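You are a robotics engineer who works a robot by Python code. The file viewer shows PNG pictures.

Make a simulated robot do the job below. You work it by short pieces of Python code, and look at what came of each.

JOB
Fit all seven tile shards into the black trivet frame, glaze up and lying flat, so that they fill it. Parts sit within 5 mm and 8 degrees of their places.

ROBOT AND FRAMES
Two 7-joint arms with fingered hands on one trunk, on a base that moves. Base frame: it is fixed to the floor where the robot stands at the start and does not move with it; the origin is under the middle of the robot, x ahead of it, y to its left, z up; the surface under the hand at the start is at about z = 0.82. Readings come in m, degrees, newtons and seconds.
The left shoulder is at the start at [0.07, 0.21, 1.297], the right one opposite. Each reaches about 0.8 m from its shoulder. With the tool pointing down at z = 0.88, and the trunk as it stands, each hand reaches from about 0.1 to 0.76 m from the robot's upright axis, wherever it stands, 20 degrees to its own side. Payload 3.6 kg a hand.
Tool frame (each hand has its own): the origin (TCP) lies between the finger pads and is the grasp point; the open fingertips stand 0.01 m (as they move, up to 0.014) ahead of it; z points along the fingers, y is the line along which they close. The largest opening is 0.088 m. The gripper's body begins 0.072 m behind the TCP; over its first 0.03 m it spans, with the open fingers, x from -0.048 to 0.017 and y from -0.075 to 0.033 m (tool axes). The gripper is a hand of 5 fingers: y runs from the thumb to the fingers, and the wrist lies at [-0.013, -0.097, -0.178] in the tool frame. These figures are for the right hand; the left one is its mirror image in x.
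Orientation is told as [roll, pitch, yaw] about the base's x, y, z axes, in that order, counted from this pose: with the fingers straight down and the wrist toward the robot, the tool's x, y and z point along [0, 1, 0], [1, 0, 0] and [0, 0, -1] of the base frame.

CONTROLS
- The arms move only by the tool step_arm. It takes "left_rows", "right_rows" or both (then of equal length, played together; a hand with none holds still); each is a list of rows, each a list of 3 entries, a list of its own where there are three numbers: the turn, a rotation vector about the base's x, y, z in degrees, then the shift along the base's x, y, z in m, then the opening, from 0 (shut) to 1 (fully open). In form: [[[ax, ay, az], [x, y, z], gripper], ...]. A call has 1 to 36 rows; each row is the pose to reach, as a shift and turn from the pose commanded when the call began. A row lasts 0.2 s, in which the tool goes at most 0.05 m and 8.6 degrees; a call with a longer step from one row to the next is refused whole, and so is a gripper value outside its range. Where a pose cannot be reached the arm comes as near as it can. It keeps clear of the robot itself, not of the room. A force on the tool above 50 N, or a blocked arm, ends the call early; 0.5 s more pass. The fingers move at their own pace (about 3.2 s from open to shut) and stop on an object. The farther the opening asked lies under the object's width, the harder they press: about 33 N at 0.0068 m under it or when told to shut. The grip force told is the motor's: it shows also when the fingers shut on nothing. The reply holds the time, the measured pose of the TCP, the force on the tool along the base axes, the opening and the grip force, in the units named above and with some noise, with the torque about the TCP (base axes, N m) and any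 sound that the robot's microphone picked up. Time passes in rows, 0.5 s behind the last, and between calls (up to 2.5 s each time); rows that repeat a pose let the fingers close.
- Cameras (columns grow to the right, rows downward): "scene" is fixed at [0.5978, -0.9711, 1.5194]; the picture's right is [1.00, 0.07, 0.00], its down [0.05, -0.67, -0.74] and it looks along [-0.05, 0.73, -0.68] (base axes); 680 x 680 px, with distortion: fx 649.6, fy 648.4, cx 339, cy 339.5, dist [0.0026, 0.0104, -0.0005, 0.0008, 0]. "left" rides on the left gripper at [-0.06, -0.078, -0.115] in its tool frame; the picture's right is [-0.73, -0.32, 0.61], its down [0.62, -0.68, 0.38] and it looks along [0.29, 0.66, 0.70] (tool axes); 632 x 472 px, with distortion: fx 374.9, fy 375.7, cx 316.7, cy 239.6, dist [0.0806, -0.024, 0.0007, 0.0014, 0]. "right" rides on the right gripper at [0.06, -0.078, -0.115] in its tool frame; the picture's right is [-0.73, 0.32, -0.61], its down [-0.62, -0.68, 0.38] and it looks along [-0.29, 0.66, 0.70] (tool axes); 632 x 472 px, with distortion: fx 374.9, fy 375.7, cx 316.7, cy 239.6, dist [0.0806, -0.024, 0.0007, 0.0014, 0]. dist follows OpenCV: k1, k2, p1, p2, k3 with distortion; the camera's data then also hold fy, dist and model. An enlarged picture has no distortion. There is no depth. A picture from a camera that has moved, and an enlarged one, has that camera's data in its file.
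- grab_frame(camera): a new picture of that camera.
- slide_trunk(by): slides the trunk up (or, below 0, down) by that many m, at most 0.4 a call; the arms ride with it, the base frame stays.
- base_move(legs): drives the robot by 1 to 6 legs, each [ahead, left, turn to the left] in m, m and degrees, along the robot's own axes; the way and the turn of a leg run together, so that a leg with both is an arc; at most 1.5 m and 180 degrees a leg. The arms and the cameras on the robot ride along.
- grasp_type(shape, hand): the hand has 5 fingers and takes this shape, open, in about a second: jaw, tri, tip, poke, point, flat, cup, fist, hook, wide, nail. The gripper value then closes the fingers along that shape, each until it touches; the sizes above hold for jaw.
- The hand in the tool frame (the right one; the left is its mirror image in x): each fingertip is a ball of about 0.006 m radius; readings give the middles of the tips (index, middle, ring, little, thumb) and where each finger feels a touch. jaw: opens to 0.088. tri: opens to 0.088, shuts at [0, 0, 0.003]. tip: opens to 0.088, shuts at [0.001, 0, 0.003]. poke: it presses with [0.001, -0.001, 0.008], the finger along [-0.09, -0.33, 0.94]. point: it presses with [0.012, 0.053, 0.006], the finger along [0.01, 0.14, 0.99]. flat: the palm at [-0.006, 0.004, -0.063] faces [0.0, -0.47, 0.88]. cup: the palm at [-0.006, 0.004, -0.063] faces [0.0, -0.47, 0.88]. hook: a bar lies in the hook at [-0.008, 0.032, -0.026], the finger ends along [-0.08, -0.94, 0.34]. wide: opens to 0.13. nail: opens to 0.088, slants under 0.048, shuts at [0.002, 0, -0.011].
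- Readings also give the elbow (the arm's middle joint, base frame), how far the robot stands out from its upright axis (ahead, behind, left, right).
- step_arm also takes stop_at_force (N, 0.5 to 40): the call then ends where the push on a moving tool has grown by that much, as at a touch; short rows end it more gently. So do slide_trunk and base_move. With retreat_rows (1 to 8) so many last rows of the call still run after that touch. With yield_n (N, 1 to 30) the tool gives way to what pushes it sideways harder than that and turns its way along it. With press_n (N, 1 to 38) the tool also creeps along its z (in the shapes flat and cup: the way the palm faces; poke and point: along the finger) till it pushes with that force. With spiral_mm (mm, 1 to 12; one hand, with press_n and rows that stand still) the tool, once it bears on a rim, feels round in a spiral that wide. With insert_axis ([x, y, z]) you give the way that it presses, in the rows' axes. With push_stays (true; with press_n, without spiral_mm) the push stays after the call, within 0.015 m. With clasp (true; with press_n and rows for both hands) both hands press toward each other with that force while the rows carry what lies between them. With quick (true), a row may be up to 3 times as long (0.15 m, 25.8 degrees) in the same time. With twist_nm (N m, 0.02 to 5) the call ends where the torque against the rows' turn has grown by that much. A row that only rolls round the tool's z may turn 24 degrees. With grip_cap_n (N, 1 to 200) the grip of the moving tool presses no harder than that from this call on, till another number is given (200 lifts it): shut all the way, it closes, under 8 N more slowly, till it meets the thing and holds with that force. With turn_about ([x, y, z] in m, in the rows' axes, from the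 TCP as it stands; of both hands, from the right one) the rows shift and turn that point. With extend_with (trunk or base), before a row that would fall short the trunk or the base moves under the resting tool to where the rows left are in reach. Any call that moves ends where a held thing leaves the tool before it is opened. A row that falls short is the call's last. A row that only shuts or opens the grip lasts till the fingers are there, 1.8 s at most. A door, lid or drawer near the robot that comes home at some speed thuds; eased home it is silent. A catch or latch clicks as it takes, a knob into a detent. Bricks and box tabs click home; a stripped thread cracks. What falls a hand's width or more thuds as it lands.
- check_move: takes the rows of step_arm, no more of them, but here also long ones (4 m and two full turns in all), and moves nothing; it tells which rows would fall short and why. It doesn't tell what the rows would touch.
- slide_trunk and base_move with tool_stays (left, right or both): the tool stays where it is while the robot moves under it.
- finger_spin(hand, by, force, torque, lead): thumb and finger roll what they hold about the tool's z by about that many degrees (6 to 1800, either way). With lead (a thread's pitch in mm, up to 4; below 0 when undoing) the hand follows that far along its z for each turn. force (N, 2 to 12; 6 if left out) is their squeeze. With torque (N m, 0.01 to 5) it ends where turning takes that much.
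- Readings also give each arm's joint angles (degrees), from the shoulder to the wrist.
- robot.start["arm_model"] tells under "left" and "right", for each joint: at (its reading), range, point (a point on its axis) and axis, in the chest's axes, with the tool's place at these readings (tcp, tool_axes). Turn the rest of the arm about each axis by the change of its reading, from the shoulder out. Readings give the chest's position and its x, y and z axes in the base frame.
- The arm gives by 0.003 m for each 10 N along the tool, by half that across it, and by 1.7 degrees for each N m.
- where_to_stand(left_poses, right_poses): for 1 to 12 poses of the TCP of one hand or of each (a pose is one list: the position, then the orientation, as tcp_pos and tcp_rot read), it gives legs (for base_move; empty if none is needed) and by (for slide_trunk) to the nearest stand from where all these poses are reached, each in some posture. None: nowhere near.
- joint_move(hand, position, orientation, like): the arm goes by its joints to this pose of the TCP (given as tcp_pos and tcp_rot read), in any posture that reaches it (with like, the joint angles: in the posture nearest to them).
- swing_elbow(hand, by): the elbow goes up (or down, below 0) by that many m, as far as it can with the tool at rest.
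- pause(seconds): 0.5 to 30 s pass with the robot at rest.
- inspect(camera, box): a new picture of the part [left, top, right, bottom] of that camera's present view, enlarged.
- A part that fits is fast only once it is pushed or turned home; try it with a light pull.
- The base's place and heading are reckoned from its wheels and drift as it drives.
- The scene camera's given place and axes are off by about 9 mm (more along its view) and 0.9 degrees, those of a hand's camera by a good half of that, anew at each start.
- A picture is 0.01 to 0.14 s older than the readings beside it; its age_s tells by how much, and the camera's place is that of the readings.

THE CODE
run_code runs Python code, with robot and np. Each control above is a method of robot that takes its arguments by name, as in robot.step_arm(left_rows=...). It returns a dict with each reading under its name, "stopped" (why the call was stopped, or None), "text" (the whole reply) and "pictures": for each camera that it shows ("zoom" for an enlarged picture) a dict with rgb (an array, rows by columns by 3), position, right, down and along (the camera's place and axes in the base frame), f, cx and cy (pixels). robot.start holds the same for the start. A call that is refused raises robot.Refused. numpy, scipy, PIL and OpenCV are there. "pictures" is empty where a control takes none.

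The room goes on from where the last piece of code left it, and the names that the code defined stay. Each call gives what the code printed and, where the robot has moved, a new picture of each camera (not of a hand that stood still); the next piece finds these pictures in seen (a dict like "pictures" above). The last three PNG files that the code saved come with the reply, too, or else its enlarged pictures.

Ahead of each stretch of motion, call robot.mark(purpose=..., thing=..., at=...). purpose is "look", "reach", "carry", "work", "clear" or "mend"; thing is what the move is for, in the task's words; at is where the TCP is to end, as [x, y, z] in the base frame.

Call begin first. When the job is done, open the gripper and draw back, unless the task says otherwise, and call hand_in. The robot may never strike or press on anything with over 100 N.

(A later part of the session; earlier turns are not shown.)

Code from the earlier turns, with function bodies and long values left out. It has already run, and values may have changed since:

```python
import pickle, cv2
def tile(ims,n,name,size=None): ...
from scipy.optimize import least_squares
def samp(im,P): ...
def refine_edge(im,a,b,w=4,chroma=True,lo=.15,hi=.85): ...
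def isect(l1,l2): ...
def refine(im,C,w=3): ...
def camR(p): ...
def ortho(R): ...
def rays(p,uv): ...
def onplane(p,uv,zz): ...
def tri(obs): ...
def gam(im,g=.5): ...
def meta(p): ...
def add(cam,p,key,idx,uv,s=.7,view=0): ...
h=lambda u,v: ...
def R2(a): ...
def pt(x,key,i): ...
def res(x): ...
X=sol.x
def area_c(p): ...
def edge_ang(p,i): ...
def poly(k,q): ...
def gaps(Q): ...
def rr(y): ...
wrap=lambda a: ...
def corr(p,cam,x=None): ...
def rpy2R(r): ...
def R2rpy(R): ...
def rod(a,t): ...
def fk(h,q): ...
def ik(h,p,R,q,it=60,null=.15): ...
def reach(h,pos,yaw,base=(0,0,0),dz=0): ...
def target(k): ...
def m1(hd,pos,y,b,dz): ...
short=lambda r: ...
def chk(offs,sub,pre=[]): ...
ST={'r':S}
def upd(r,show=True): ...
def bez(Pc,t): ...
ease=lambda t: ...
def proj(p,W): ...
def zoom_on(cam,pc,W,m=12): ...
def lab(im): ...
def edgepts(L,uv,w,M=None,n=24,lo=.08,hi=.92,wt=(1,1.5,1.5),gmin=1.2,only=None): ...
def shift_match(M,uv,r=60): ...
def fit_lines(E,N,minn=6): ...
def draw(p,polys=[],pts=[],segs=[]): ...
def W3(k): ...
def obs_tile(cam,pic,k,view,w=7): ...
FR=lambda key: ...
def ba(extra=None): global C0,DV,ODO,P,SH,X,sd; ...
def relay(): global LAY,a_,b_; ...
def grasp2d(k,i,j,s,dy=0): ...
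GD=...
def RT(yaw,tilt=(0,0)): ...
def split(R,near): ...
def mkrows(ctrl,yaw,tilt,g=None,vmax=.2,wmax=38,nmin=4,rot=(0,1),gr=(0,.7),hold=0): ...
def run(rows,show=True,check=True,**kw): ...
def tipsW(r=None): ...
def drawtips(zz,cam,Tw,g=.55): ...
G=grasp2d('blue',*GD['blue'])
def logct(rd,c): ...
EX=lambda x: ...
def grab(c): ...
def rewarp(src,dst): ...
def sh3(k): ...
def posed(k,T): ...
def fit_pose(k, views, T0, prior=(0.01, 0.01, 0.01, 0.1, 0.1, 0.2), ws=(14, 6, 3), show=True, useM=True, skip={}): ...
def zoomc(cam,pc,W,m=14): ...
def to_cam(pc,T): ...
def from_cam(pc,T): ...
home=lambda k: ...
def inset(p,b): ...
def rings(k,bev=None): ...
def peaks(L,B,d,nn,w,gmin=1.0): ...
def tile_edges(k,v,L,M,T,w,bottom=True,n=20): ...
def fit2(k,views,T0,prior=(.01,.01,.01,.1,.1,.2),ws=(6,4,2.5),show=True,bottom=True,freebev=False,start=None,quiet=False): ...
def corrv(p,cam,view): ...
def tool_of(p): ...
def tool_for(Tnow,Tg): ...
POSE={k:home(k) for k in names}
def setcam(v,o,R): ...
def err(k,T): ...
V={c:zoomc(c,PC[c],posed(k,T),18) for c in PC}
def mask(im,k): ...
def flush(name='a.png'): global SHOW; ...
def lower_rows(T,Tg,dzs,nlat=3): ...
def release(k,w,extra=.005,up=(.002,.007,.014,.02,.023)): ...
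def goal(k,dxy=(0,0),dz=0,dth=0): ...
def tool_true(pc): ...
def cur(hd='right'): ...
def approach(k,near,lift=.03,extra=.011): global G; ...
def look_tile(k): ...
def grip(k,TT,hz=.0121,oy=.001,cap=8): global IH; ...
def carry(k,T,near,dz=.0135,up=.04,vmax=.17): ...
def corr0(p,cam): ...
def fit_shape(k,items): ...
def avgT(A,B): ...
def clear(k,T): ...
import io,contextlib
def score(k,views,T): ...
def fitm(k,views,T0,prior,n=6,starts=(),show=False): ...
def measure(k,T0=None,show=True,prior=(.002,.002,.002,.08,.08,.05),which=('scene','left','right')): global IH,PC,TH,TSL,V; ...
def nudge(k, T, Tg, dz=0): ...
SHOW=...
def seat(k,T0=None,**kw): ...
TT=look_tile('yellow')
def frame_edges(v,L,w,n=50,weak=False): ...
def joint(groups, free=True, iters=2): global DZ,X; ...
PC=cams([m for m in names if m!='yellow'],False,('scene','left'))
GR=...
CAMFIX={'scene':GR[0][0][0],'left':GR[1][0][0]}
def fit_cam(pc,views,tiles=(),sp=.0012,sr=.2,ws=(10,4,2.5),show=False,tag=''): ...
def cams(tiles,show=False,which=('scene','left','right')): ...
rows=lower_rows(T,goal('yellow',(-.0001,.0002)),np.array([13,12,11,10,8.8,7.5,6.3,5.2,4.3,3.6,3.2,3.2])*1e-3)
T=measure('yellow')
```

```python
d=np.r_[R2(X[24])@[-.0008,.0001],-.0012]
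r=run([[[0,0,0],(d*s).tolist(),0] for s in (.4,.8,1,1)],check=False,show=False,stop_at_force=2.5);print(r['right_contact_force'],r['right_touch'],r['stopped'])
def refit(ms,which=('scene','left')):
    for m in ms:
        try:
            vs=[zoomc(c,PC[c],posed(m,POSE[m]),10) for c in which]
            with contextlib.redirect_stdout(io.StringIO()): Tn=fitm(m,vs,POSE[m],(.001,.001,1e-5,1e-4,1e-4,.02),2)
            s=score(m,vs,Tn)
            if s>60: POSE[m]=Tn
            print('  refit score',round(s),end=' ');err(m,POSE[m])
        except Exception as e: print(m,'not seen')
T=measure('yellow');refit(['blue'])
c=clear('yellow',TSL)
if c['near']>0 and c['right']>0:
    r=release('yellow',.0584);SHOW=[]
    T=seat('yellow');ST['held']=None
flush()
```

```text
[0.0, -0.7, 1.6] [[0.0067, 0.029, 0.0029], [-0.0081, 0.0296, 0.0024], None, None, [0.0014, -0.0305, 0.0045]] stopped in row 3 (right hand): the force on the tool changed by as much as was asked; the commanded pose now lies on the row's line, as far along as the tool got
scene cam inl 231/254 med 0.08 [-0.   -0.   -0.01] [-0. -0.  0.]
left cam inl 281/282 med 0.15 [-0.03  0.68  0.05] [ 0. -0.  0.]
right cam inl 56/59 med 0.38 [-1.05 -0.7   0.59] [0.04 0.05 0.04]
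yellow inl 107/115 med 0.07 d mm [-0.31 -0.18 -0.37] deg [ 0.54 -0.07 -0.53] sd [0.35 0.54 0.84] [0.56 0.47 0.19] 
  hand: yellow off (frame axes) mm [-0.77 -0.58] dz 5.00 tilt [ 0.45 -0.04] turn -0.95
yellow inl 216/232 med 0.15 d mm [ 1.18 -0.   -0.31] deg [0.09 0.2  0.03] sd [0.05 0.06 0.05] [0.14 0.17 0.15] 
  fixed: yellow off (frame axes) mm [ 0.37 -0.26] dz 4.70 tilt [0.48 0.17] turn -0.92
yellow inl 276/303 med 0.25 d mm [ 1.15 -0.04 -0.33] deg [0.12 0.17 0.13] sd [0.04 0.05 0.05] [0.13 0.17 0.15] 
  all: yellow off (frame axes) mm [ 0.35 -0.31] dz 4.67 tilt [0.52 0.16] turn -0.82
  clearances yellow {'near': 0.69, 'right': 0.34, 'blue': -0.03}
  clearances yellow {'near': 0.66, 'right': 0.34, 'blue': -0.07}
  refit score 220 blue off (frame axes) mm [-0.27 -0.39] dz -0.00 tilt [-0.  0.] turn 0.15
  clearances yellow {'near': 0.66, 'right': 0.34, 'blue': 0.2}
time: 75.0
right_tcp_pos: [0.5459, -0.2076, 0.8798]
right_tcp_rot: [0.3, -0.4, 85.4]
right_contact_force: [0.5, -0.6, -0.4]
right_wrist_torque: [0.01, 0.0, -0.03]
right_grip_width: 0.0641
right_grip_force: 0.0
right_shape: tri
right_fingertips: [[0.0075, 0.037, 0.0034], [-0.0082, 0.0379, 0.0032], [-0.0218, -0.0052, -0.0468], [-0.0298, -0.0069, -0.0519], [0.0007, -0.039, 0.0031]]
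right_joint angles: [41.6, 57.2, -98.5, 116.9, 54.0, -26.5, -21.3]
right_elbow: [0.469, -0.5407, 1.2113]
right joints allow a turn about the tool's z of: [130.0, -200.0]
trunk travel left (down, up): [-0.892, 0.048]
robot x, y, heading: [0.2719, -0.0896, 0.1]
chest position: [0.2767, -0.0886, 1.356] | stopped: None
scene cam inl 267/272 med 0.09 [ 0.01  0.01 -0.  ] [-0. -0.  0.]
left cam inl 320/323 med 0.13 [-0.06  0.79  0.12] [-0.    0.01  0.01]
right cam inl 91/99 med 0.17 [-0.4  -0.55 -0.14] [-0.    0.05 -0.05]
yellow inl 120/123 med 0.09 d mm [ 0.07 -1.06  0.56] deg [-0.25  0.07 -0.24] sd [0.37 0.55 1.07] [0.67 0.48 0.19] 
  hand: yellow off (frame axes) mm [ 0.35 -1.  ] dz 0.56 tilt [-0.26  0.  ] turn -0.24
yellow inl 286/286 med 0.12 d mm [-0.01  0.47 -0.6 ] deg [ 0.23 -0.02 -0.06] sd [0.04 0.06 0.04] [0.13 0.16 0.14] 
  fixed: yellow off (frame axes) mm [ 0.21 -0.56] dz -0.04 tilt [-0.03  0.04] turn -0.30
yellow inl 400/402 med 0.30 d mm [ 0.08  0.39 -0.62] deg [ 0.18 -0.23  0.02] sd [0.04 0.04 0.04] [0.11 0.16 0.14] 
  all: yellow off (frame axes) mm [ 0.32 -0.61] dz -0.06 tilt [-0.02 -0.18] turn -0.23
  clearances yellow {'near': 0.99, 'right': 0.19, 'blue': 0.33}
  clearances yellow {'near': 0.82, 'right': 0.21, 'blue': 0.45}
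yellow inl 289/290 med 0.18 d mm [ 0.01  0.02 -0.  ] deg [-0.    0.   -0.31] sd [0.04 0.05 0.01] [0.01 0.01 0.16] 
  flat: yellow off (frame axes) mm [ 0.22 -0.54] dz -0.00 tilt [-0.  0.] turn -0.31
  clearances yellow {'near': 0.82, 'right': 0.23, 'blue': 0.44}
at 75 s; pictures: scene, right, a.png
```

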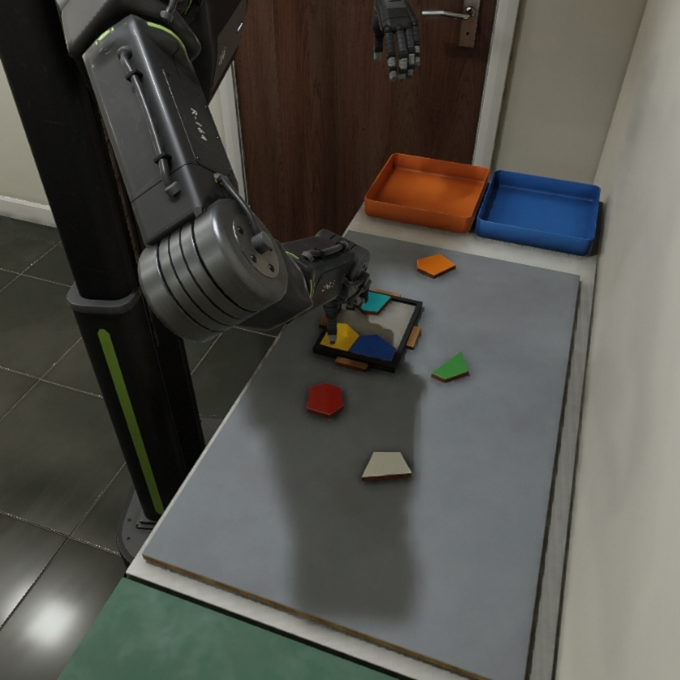

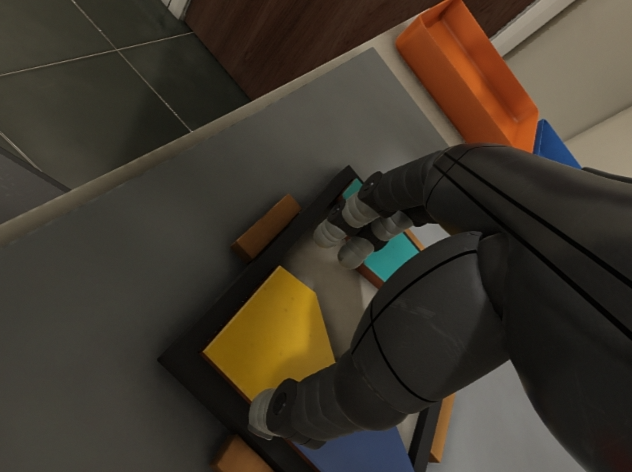

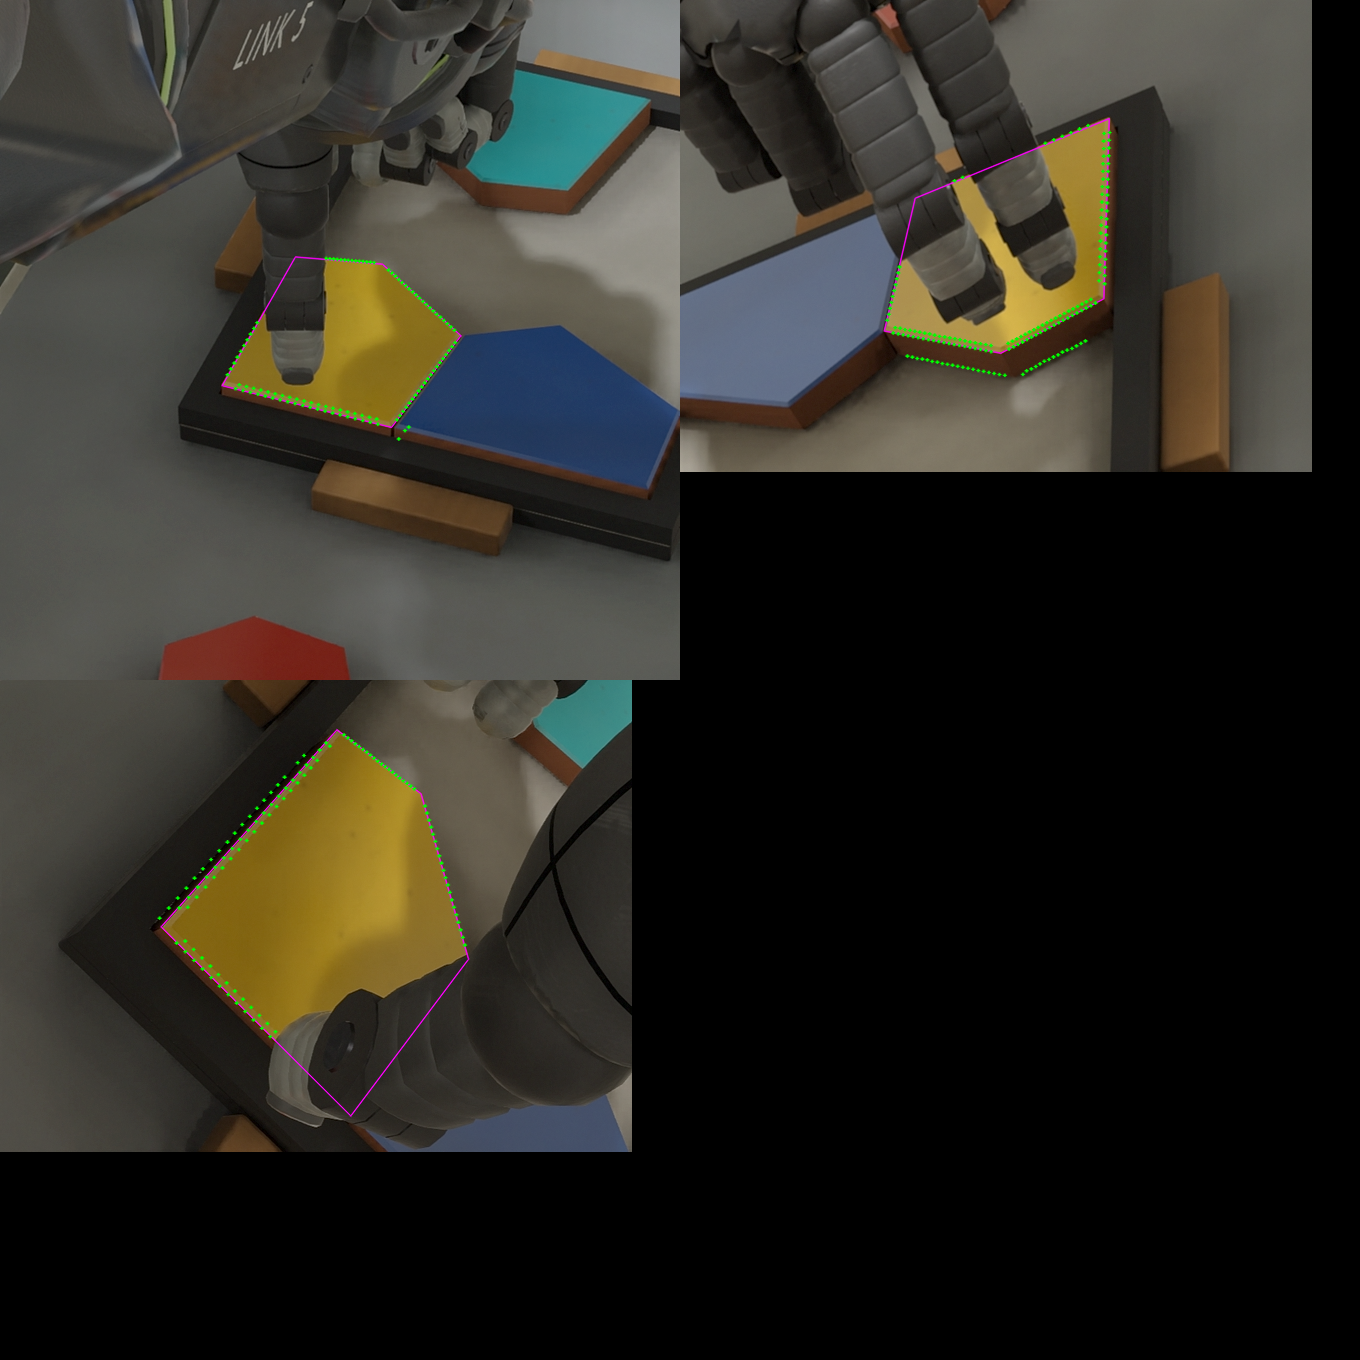

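```python
for s in (.021,.024,.027):
    for dy in (0,3): print(dy,grasp2d('orange',3,1,s,dy)['info'])
GD['orange']=(3,1,.025,2)
r=approach('orange',45)
TT=look_tile('orange');print(TT[0]-np.r_[G['c'],X[18]],split(TT[1],G['yaw']))
if np.linalg.norm(TT[0]-np.r_[G['c'],X[18]+.036])<.0035:
    T=grip('orange',TT,hz=.0123,oy=0);ST['held']='orange'
flush()
```

```text
0 L 43.0 s 21.0 | thumb at 12.4 of 35.8, slope 14.9 | com off 3.4 | w 58.3 yaw 40.4
3 L 43.0 s 21.0 | thumb at 15.8 of 35.8, slope 11.9 | com off 4.9 | w 57.5 yaw 43.4
0 L 43.0 s 24.0 | thumb at 9.3 of 35.8, slope 14.9 | com off 0.4 | w 59.1 yaw 40.4
3 L 43.0 s 24.0 | thumb at 12.7 of 35.8, slope 11.9 | com off 1.9 | w 58.3 yaw 43.4
0 L 43.0 s 27.0 | thumb at 6.1 of 35.8, slope 14.9 | com off -2.6 | w 59.9 yaw 40.4
3 L 43.0 s 27.0 | thumb at 9.7 of 35.8, slope 11.9 | com off -1.1 | w 59.1 yaw 43.4
L 43.0 s 25.0 | thumb at 10.6 of 35.8, slope 12.9 | com off 0.4 | w 58.8 yaw 42.4
time: 78.8
right_tcp_pos: [0.7071, 0.0023, 0.8709]
right_tcp_rot: [0.0, 0.2, 42.5]
right_contact_force: [0.0, -0.1, 0.6]
right_wrist_torque: [0.0, -0.01, 0.0]
right_grip_width: 0.0703
right_grip_force: 0.0
right_shape: tri
right_fingertips: [[0.0078, 0.0406, 0.0027], [-0.0078, 0.0399, 0.0031], [-0.0218, -0.0052, -0.0468], [-0.0311, -0.0075, -0.0515], [-0.0002, -0.0417, 0.0018]]
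right_joint angles: [31.9, 11.1, -73.3, 83.8, 15.4, -51.6, 31.5]
right_elbow: [0.5152, -0.3316, 1.1001]
right joints allow a turn about the tool's z of: [50.0, -100.0]
trunk travel left (down, up): [-0.892, 0.048]
robot x, y, heading: [0.2719, -0.0896, 0.1]
chest position: [0.2772, -0.0879, 1.3555] | stopped: None
orange inl 84/84 med 0.07 d mm [ 0.41 -0.31  0.35] deg [-0.04 -0.01  0.03] sd [0.16 0.06 0.25] [0.15 0.17 0.21]
orange inl 163/164 med 0.07 d mm [ 0.44 -0.3   0.29] deg [-0.02 -0.04  0.01] sd [0.13 0.05 0.23] [0.15 0.14 0.15] 
[-0.0007 -0.0014  0.0362] (np.float64(42.46146691469792), array([ 0.1106, -0.015 ]))
time: 82.0
right_tcp_pos: [0.7086, 0.0046, 0.8469]
right_tcp_rot: [0.0, 0.2, 42.5]
right_contact_force: [-0.3, -0.2, 0.8]
right_mean force: [0.27, 0.02, -0.24]
right_wrist_torque: [-0.04, -0.03, 0.01]
right_grip_width: 0.0554
right_grip_force: 7.7
right_shape: tri
right_fingertips: [[0.0072, 0.0318, 0.0031], [-0.0082, 0.0322, 0.0027], [-0.0202, -0.0066, -0.0521], [-0.0301, -0.0067, -0.0571], [0.0007, -0.0341, 0.0024]]
right_touch: [[0.008, 0.0283, 0.0033], [-0.0076, 0.0285, 0.0032], -, -, [0.0013, -0.0302, 0.0032]]
right_joint angles: [30.9, 9.5, -73.6, 78.2, 14.5, -47.3, 30.9]
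right_elbow: [0.511, -0.3229, 1.0969]
right joints allow a turn about the tool's z of: [50.0, -90.0]
trunk travel left (down, up): [-0.892, 0.048]
robot x, y, heading: [0.2719, -0.0896, 0.1]
chest position: [0.2772, -0.0879, 1.3555] | stopped: None
orange inl 56/71 med 0.18 d mm [-0.33  0.91 -0.41] deg [-0.01  0.02 -0.84] sd [0.2  0.09 0.27] [0.16 0.16 0.25]
orange inl 130/138 med 0.07 d mm [-0.3   0.89 -0.45] deg [-0.03 -0.09 -0.89] sd [0.22 0.08 0.34] [0.35 0.22 0.18]
at 82 s; pictures: scene, right, a.png
```

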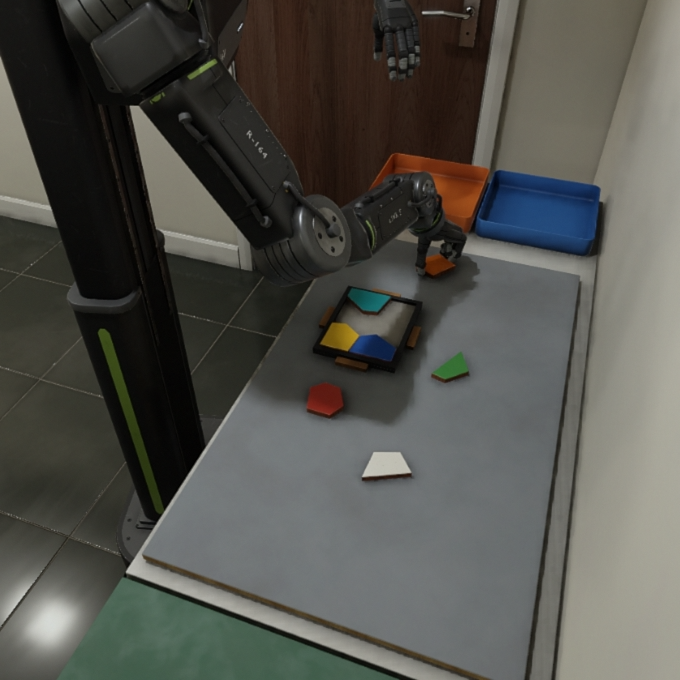

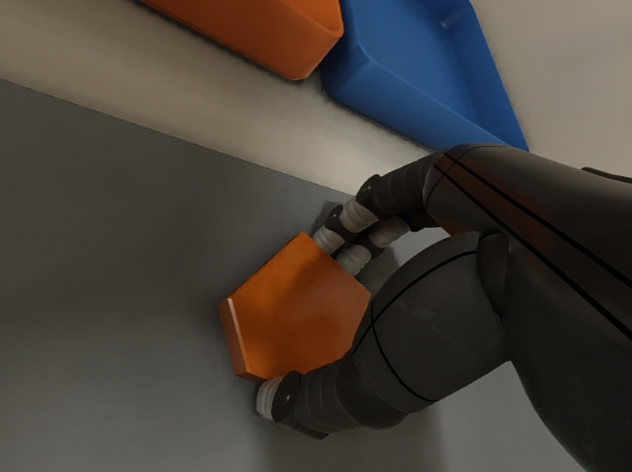

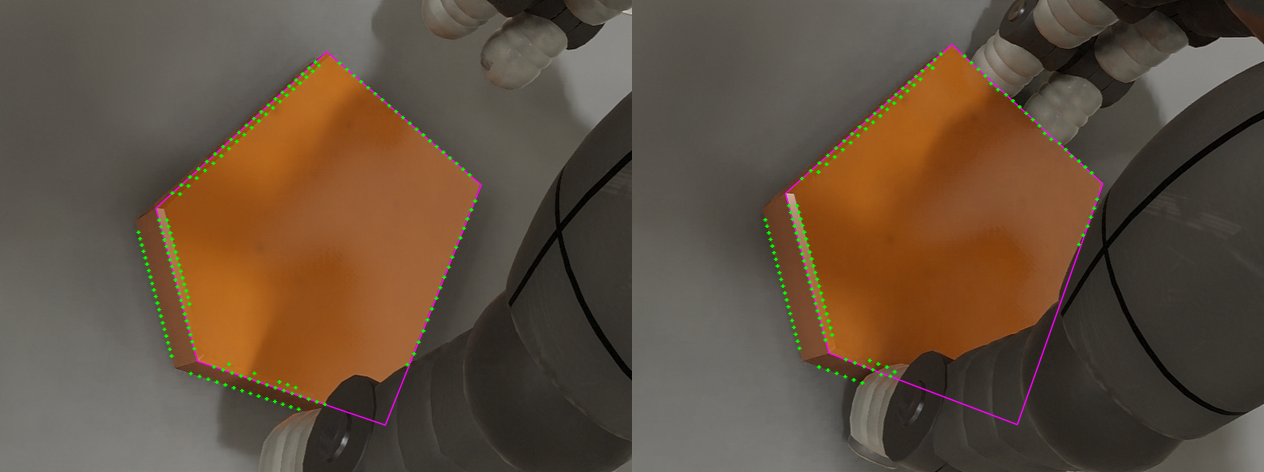

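```python
r=carry('orange',T,77,dz=.014)
T=measure('orange');flush()
```

```text
[ 0.6429 -0.1371  0.8669] 77.39515683342867 [0.198  0.0963]
13
time: 85.1
right_tcp_pos: [0.6434, -0.136, 0.8665]
right_tcp_rot: [-0.1, 0.4, 77.5]
right_contact_force: [-0.1, -0.1, -0.8]
right_wrist_torque: [0.02, 0.02, 0.0]
right_grip_width: 0.0554
right_grip_force: 8.5
right_shape: tri
right_fingertips: [[0.0072, 0.0318, 0.0031], [-0.0069, 0.032, 0.0028], [-0.0209, -0.0051, -0.0551], [-0.0313, -0.0048, -0.0594], [-0.0004, -0.0358, 0.0027]]
right_touch: [[0.0077, 0.0278, 0.0038], [-0.0065, 0.028, 0.0037], -, -, [0.0013, -0.0303, 0.0031]]
right_joint angles: [43.6, 39.7, -91.1, 100.1, 55.9, -32.0, -13.9]
right_elbow: [0.5201, -0.4731, 1.1722]
right joints allow a turn about the tool's z of: [110.0, -190.0]
trunk travel left (down, up): [-0.892, 0.048]
robot x, y, heading: [0.2719, -0.0896, 0.1]
chest position: [0.2758, -0.0887, 1.3568] | stopped: None
scene cam inl 253/254 med 0.16 [0.02 0.02 0.01] [ 0. -0. -0.]
left cam inl 264/269 med 0.19 [-0.12  1.01  0.03] [-0.01  0.    0.  ]
right cam inl 184/184 med 0.11 [-0.44 -0.38 -0.67] [ 0.1   0.06 -0.1 ]
orange inl 134/141 med 0.07 d mm [ 0.07 -0.12 -0.15] deg [-0.05 -0.69  0.2 ] sd [0.15 0.19 0.36] [0.35 0.33 0.18] 
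  hand: orange off (frame axes) mm [ 0.17 -0.11] dz 14.10 tilt [ 0.16 -0.85] turn 0.25
orange inl 258/262 med 0.10 d mm [-0.19  0.07  0.11] deg [ 0.01  0.08 -0.03] sd [0.05 0.07 0.06] [0.14 0.2  0.15] 
  fixed: orange off (frame axes) mm [-0.04 -0.09] dz 14.20 tilt [ 0.15 -0.77] turn 0.21
orange inl 393/402 med 0.17 d mm [-0.09  0.01  0.08] deg [-0.09 -0.02  0.05] sd [0.05 0.04 0.05] [0.11 0.17 0.14] 
  all: orange off (frame axes) mm [ 0.08 -0.13] dz 14.18 tilt [ 0.07 -0.9 ] turn 0.30
  clearances orange {'far': 0.41, 'left': 0.91, 'teal': 0.64}
  clearances orange {'far': 0.58, 'left': 0.9, 'teal': 0.54}
at 85 s; pictures: scene, right, a.png
```

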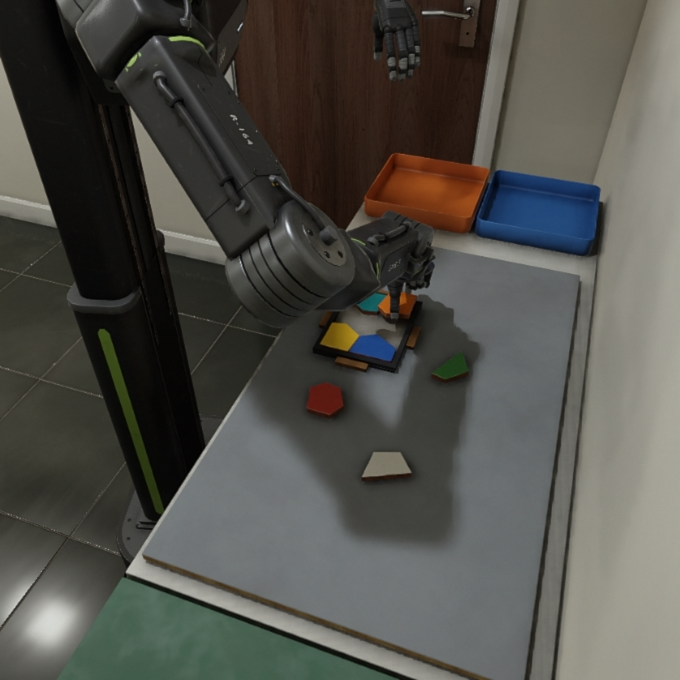

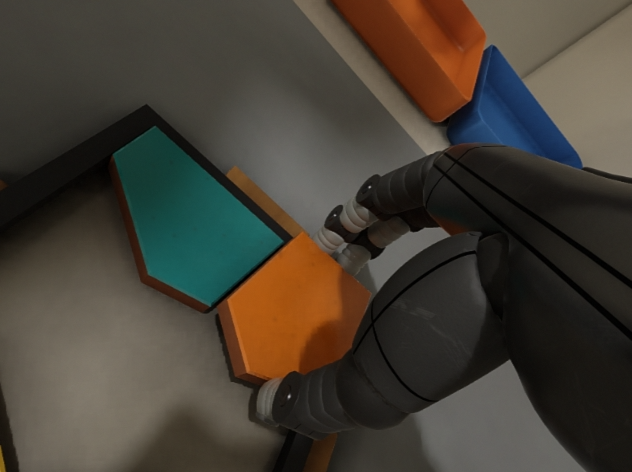

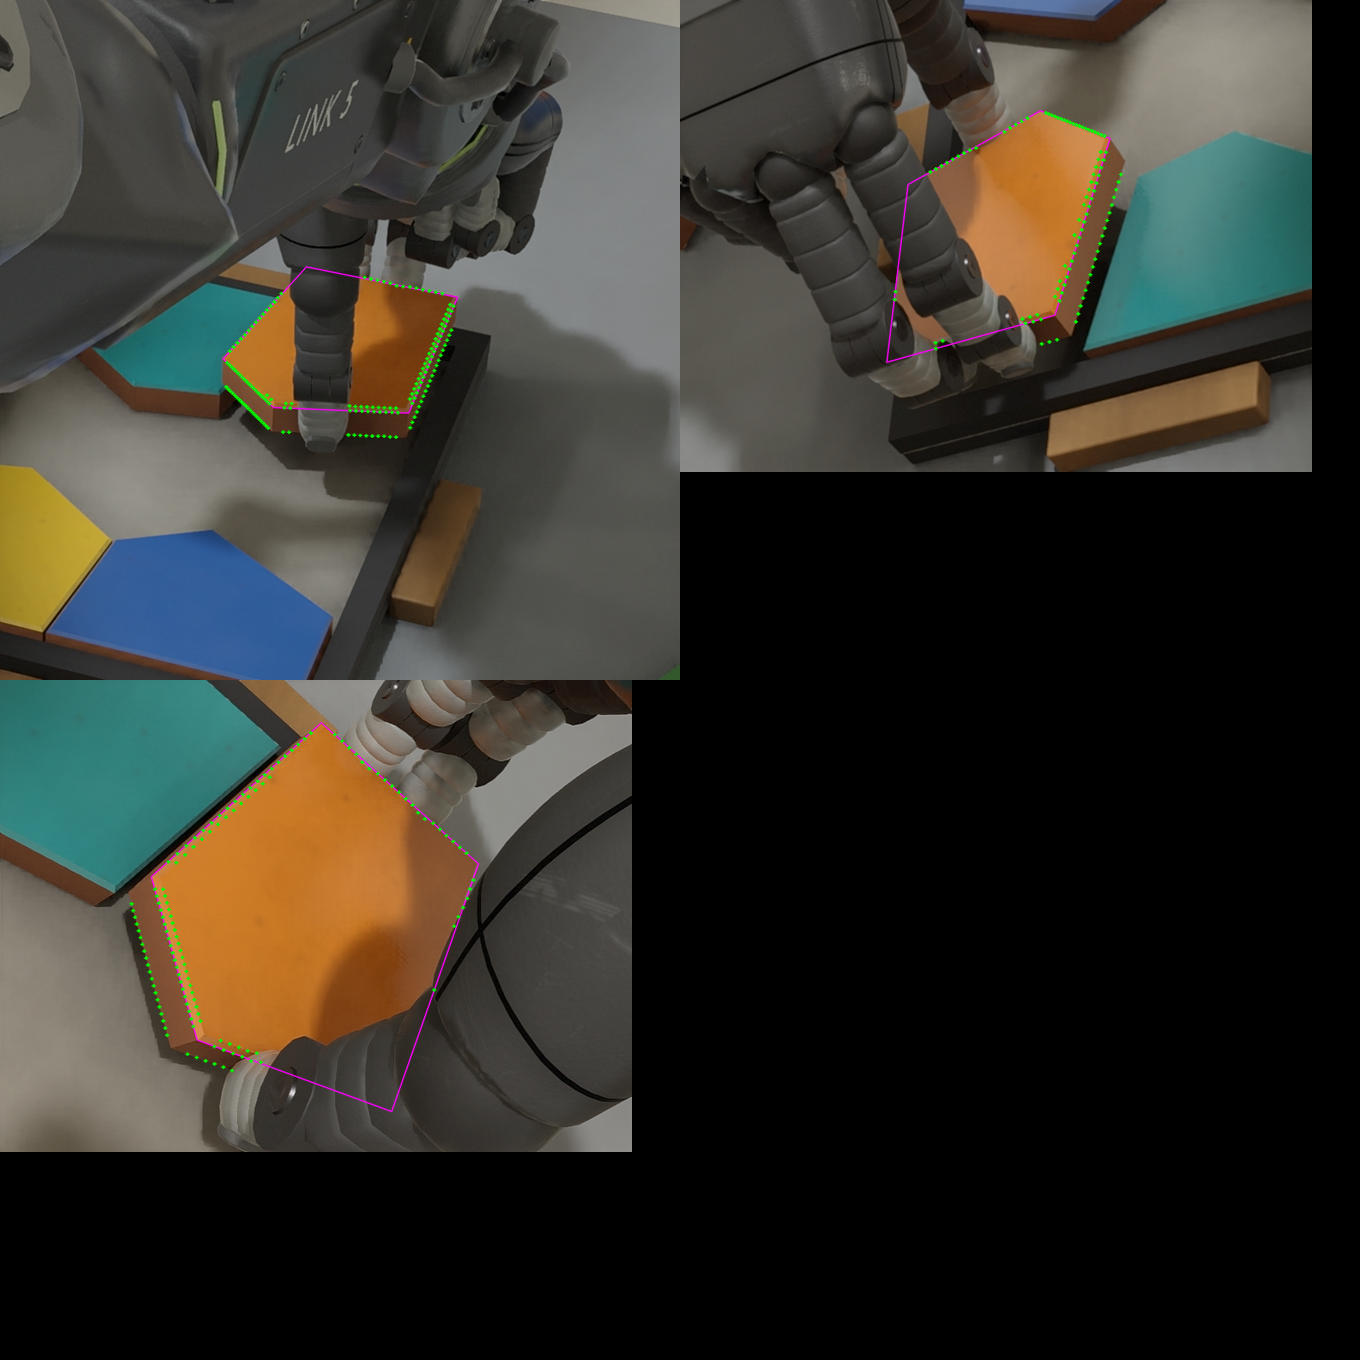

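```python
rows=lower_rows(TSL,goal('orange',(-.0002,0)),np.array([13,11.5,10,8.8,7.6,6.6,5.8,5.1,4.7,4.7])*1e-3)
r=run(rows,stop_at_force=2.5)
T=measure('orange');flush()
```

```text
time: 87.3
right_tcp_pos: [0.6431, -0.1377, 0.8575]
right_tcp_rot: [0.4, 0.4, 77.4]
right_contact_force: [0.7, 1.1, 0.4]
right_wrist_torque: [0.02, -0.06, 0.01]
right_grip_width: 0.0554
right_grip_force: 7.8
right_shape: tri
right_fingertips: [[0.0072, 0.0318, 0.0031], [-0.0069, 0.032, 0.0028], [-0.0209, -0.0051, -0.0551], [-0.0313, -0.0048, -0.0594], [-0.0004, -0.0358, 0.0027]]
right_touch: [[0.0077, 0.0277, 0.004], [-0.0078, 0.0281, 0.0056], -, -, [0.001, -0.0291, 0.0028]]
right_joint angles: [43.3, 39.0, -91.6, 98.1, 57.4, -30.9, -15.5]
right_elbow: [0.5208, -0.4682, 1.1678]
right joints allow a turn about the tool's z of: [110.0, -180.0]
trunk travel left (down, up): [-0.892, 0.048]
robot x, y, heading: [0.2719, -0.0896, 0.1]
chest position: [0.2757, -0.0886, 1.3569] | stopped: None
scene cam inl 244/257 med 0.17 [0.02 0.02 0.01] [ 0. -0. -0.]
left cam inl 265/272 med 0.23 [-0.15  0.93  0.01] [-0.01  0.    0.  ]
right cam inl 207/214 med 0.10 [-0.37 -1.32 -0.27] [ 0.06 -0.04  0.01]
orange inl 135/142 med 0.09 d mm [-0.01  0.02  0.03] deg [ 0.01 -0.16  0.06] sd [0.15 0.2  0.39] [0.38 0.35 0.18] 
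  hand: orange off (frame axes) mm [-0.24 -1.14] dz 5.01 tilt [ 0.03 -0.5 ] turn 0.32
orange inl 246/249 med 0.10 d mm [-0.22  0.09  0.09] deg [-0.03  0.2  -0.01] sd [0.06 0.07 0.06] [0.14 0.2  0.15] 
  fixed: orange off (frame axes) mm [-0.47 -1.1 ] dz 5.10 tilt [-0.05 -0.31] turn 0.31
orange inl 378/388 med 0.21 d mm [-0.11  0.02  0.07] deg [-0.11  0.03  0.11] sd [0.05 0.04 0.05] [0.12 0.17 0.14] 
  all: orange off (frame axes) mm [-0.35 -1.15] dz 5.08 tilt [-0.09 -0.49] turn 0.43
  clearances orange {'far': 0.84, 'left': 1.89, 'teal': 0.34}
  clearances orange {'far': 1.04, 'left': 1.9, 'teal': 0.23}
at 87 s; pictures: scene, right, a.png
```

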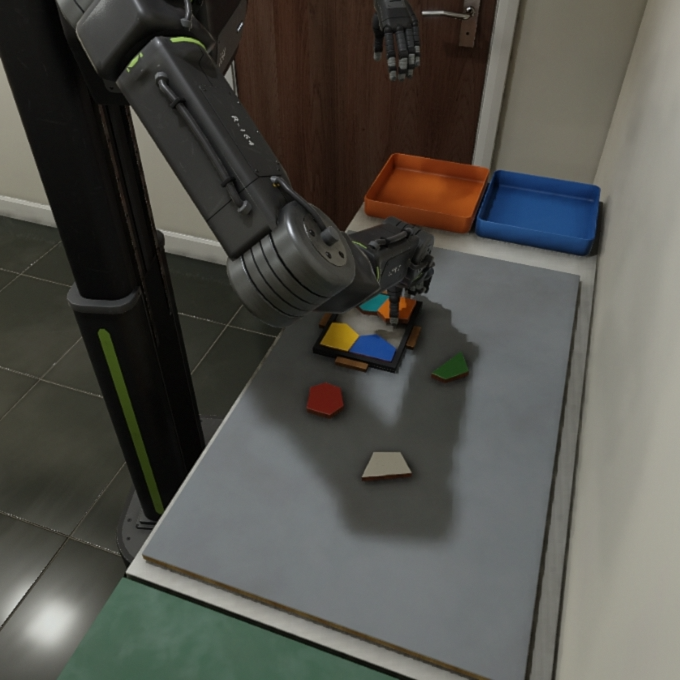

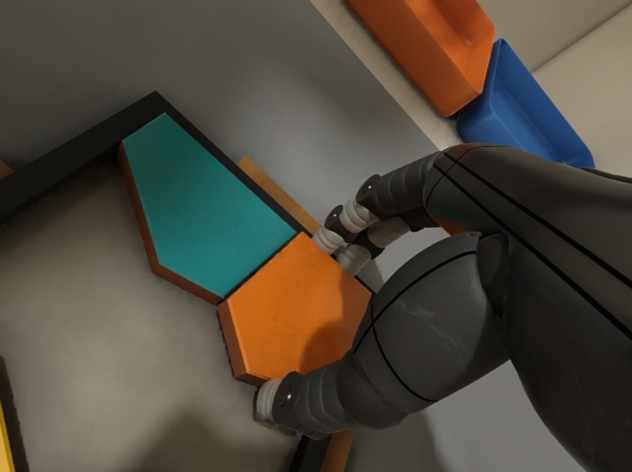

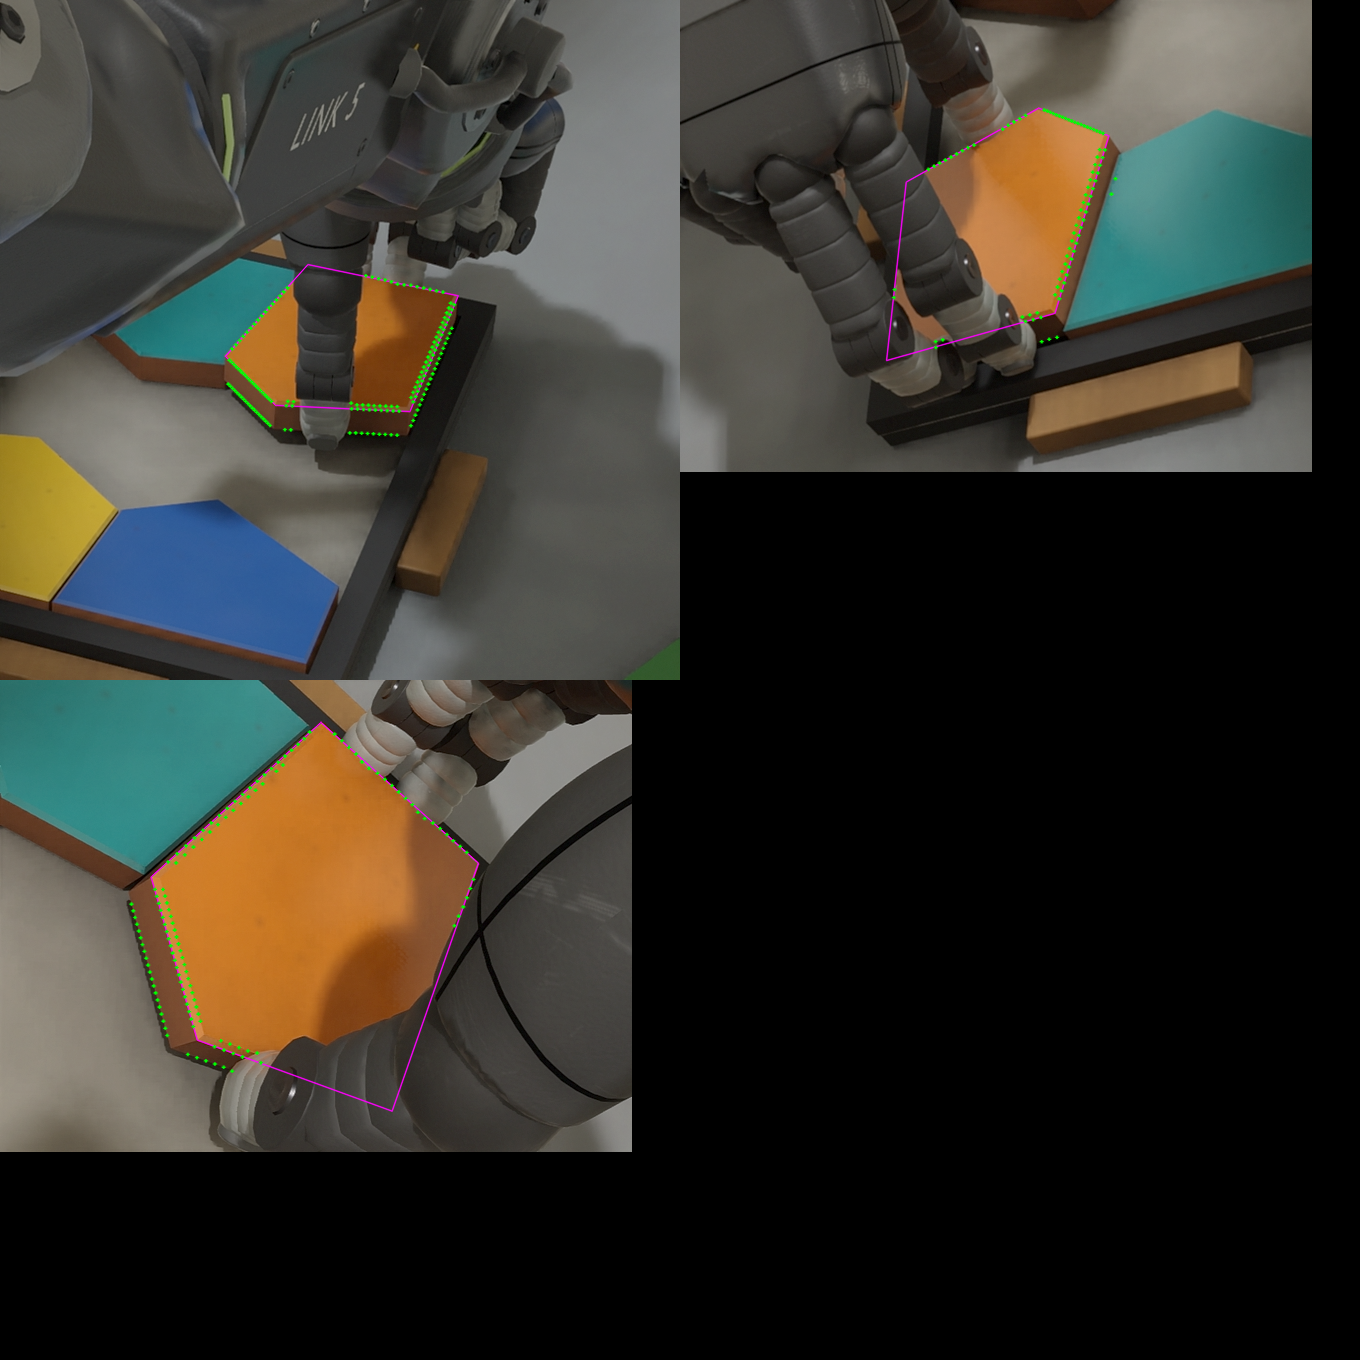

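```python
r=nudge('orange',TSL,goal('orange',(0,.0004)),dz=.0005)
T=measure('orange')
c=clear('orange',TSL)
if min(c['far'],c['left'])>.2 and c['left']<1.1:
    r=release('orange',.0588);SHOW=[]
    T=seat('orange');ST['held']=None;refit(['teal','blue','yellow'])
flush()
```

```text
[[0, 0, -0.3141521522529797], [0.0008664400131317418, 0.0013067653068984109, 0.0005], 0.0]
time: 88.0
right_tcp_pos: [0.6438, -0.1374, 0.857]
right_tcp_rot: [0.6, 0.0, 77.1]
right_contact_force: [-0.2, -0.3, 0.5]
right_wrist_torque: [0.02, 0.01, 0.03]
right_grip_width: 0.0554
right_grip_force: 7.9
right_shape: tri
right_fingertips: [[0.0072, 0.0318, 0.0031], [-0.007, 0.0306, 0.0027], [-0.0209, -0.0051, -0.0551], [-0.0313, -0.0048, -0.0594], [-0.0004, -0.0358, 0.0027]]
right_touch: [[0.008, 0.0283, 0.0034], [-0.0084, 0.0275, 0.0062], -, -, [0.0009, -0.0302, 0.0038]]
right_joint angles: [43.1, 39.0, -91.5, 97.8, 57.6, -30.4, -15.5]
right_elbow: [0.5188, -0.4655, 1.1684]
right joints allow a turn about the tool's z of: [110.0, -180.0]
trunk travel left (down, up): [-0.892, 0.048]
robot x, y, heading: [0.2719, -0.0896, 0.1]
chest position: [0.2756, -0.0888, 1.3569] | stopped: None
scene cam inl 254/257 med 0.17 [0.02 0.02 0.01] [ 0. -0. -0.]
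left cam inl 250/254 med 0.23 [-0.18  0.77 -0.  ] [-0.    0.   -0.01]
right cam inl 216/218 med 0.11 [-0.23 -1.08 -1.04] [ 0.09  0.01 -0.08]
orange inl 135/140 med 0.09 d mm [-0.03 -0.09  0.  ] deg [ 0.02 -0.27 -0.02] sd [0.15 0.2  0.39] [0.38 0.35 0.18] 
  hand: orange off (frame axes) mm [ 0.38 -0.33] dz 4.63 tilt [ 0.59 -0.58] turn -0.16
orange inl 244/247 med 0.08 d mm [-0.17  0.    0.14] deg [-0.05  0.2  -0.04] sd [0.06 0.07 0.06] [0.14 0.21 0.15] 
  fixed: orange off (frame axes) mm [ 0.22 -0.37] dz 4.77 tilt [ 0.49 -0.4 ] turn -0.20
orange inl 378/384 med 0.18 d mm [-0.09 -0.04  0.12] deg [-0.1   0.05  0.02] sd [0.04 0.04 0.05] [0.11 0.16 0.13] 
  all: orange off (frame axes) mm [ 0.31 -0.39] dz 4.76 tilt [ 0.47 -0.56] turn -0.14
  clearances orange {'far': 0.31, 'left': 1.17, 'teal': 1.03}
  clearances orange {'far': 0.4, 'left': 1.13, 'teal': 0.89}
  clearances orange {'far': 0.4, 'left': 1.13, 'teal': 0.89}
at 88 s; pictures: scene, a.png
```

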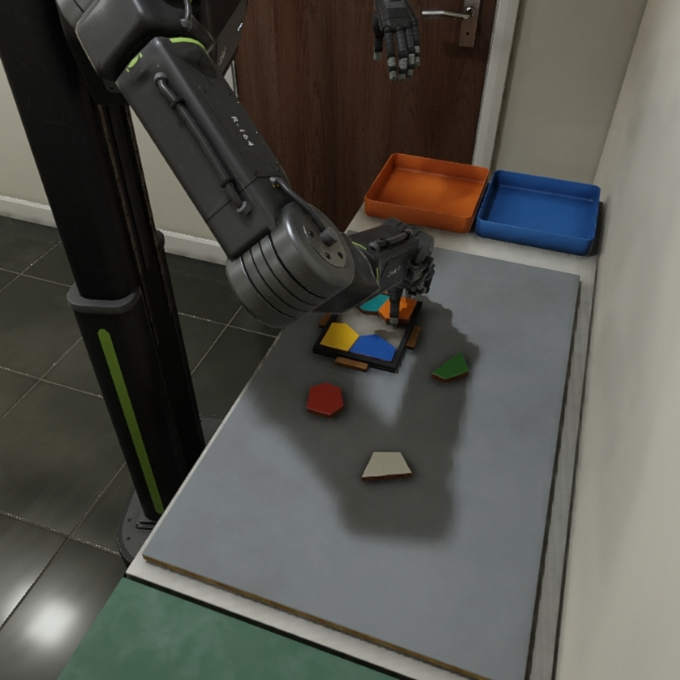

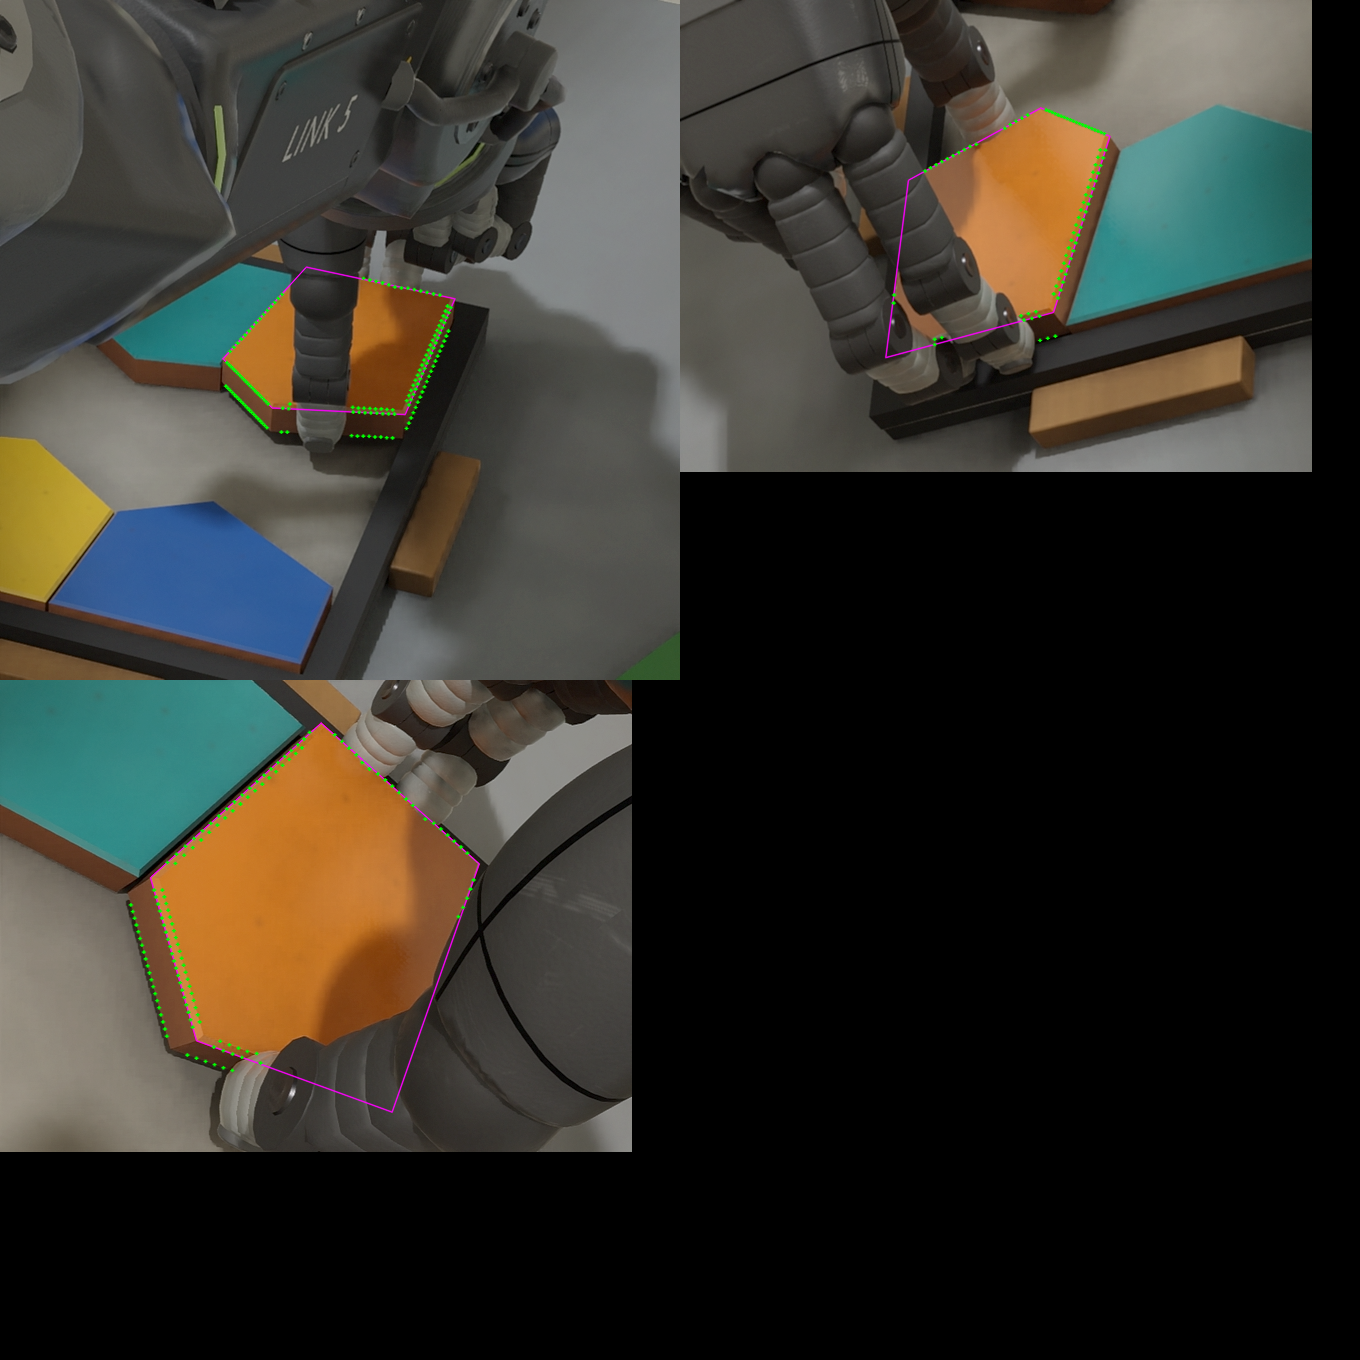

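```python
def release(k,w,extra=.005,up=(.002,.007,.014,.02,.023),pre=None):
    p,R=cur();g=float((w+extra)/.088);d=np.zeros(3);rows=[];rv=[0,0,0]
    if pre is not None: d=np.r_[R2(X[24])@np.array(pre[:2]),pre[2]];rv=[0,0,float(pre[3])];rows=[[rv,d.tolist(),0]]*2
    robot.mark(purpose='clear',thing=k+' tile shard',at=(p+[0,0,up[-1]]).tolist())
    return run(rows+[[rv,d.tolist(),g]]*2+[[rv,(d+[0,0,z_]).tolist(),g] for z_ in up],check=False)
r=release('orange',.0588,pre=(-.0002,.0006,.0002,0))
T=seat('orange');ST['held']=None;refit(['teal','blue','yellow']);flush()
for m in ('white','green','red'): clear(m,goal(m))
```

```text
time: 90.8
right_tcp_pos: [0.644, -0.1356, 0.8805]
right_tcp_rot: [0.6, 0.0, 77.1]
right_contact_force: [-0.1, -0.7, 1.0]
right_wrist_torque: [0.0, 0.02, -0.01]
right_grip_width: 0.064
right_grip_force: 0.0
right_shape: tri
right_fingertips: [[0.0085, 0.0379, 0.0039], [-0.0082, 0.0384, 0.0031], [-0.0213, -0.0064, -0.0462], [-0.0299, -0.0059, -0.0519], [-0.0002, -0.0378, 0.0033]]
right_joint angles: [44.3, 40.6, -90.2, 102.2, 56.8, -33.5, -13.0]
right_elbow: [0.5235, -0.4804, 1.1771]
right joints allow a turn about the tool's z of: [110.0, -190.0]
trunk travel left (down, up): [-0.892, 0.048]
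robot x, y, heading: [0.2719, -0.0896, 0.1]
chest position: [0.2758, -0.0887, 1.3568] | stopped: None
scene cam inl 299/302 med 0.15 [ 0.01  0.03 -0.  ] [-0. -0. -0.]
left cam inl 275/277 med 0.19 [-0.13  0.91  0.02] [-0.01  0.    0.  ]
right cam inl 213/216 med 0.12 [-1.59 -0.88  0.05] [0.08 0.06 0.04]
orange inl 172/172 med 0.06 d mm [ 0.18  0.24 -0.09] deg [-0.04 -0.11 -1.22] sd [0.11 0.12 0.3 ] [0.29 0.29 0.15] 
  hand: orange off (frame axes) mm [0.1  0.28] dz -0.09 tilt [-0.01 -0.12] turn -1.22
orange inl 270/281 med 0.14 d mm [-0.12 -0.04  0.07] deg [ 0.04 -0.01  0.02] sd [0.05 0.06 0.05] [0.12 0.18 0.15] 
  fixed: orange off (frame axes) mm [0.   0.22] dz -0.02 tilt [ 0.03 -0.12] turn -1.21
orange inl 447/458 med 0.18 d mm [-0.05 -0.02  0.08] deg [ 0.01 -0.02  0.02] sd [0.03 0.03 0.04] [0.1  0.15 0.11] 
  all: orange off (frame axes) mm [0.06 0.25] dz -0.01 tilt [ 0.01 -0.14] turn -1.21
  clearances orange {'far': 0.08, 'left': 0.26, 'teal': 0.18}
  clearances orange {'far': 0.14, 'left': 0.28, 'teal': 0.12}
orange inl 275/286 med 0.15 d mm [-0.03  0.   -0.  ] deg [ 0.   -0.   -1.23] sd [0.05 0.05 0.01] [0.01 0.01 0.18] 
  flat: orange off (frame axes) mm [-0.02  0.21] dz -0.00 tilt [ 0. -0.] turn -1.23
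  clearances orange {'far': 0.18, 'left': 0.29, 'teal': 0.08}
  refit score 214 teal off (frame axes) mm [0.63 0.51] dz 0.00 tilt [ 0. -0.] turn -0.05
  refit score 289 blue off (frame axes) mm [-0.29 -0.4 ] dz -0.00 tilt [-0.  0.] turn 0.15
  refit score 298 yellow off (frame axes) mm [ 0.2  -0.59] dz -0.00 tilt [-0.  0.] turn -0.31
  clearances white {'far': 0.85, 'blue': 1.66, 'orange': 1.06}
  clearances green {'near': 0.89, 'teal': 1.98, 'yellow': 1.77}
  clearances red {'blue': 1.37, 'teal': 1.54, 'yellow': 1.47, 'orange': 1.1}
at 91 s; pictures: scene, right, a.png
```

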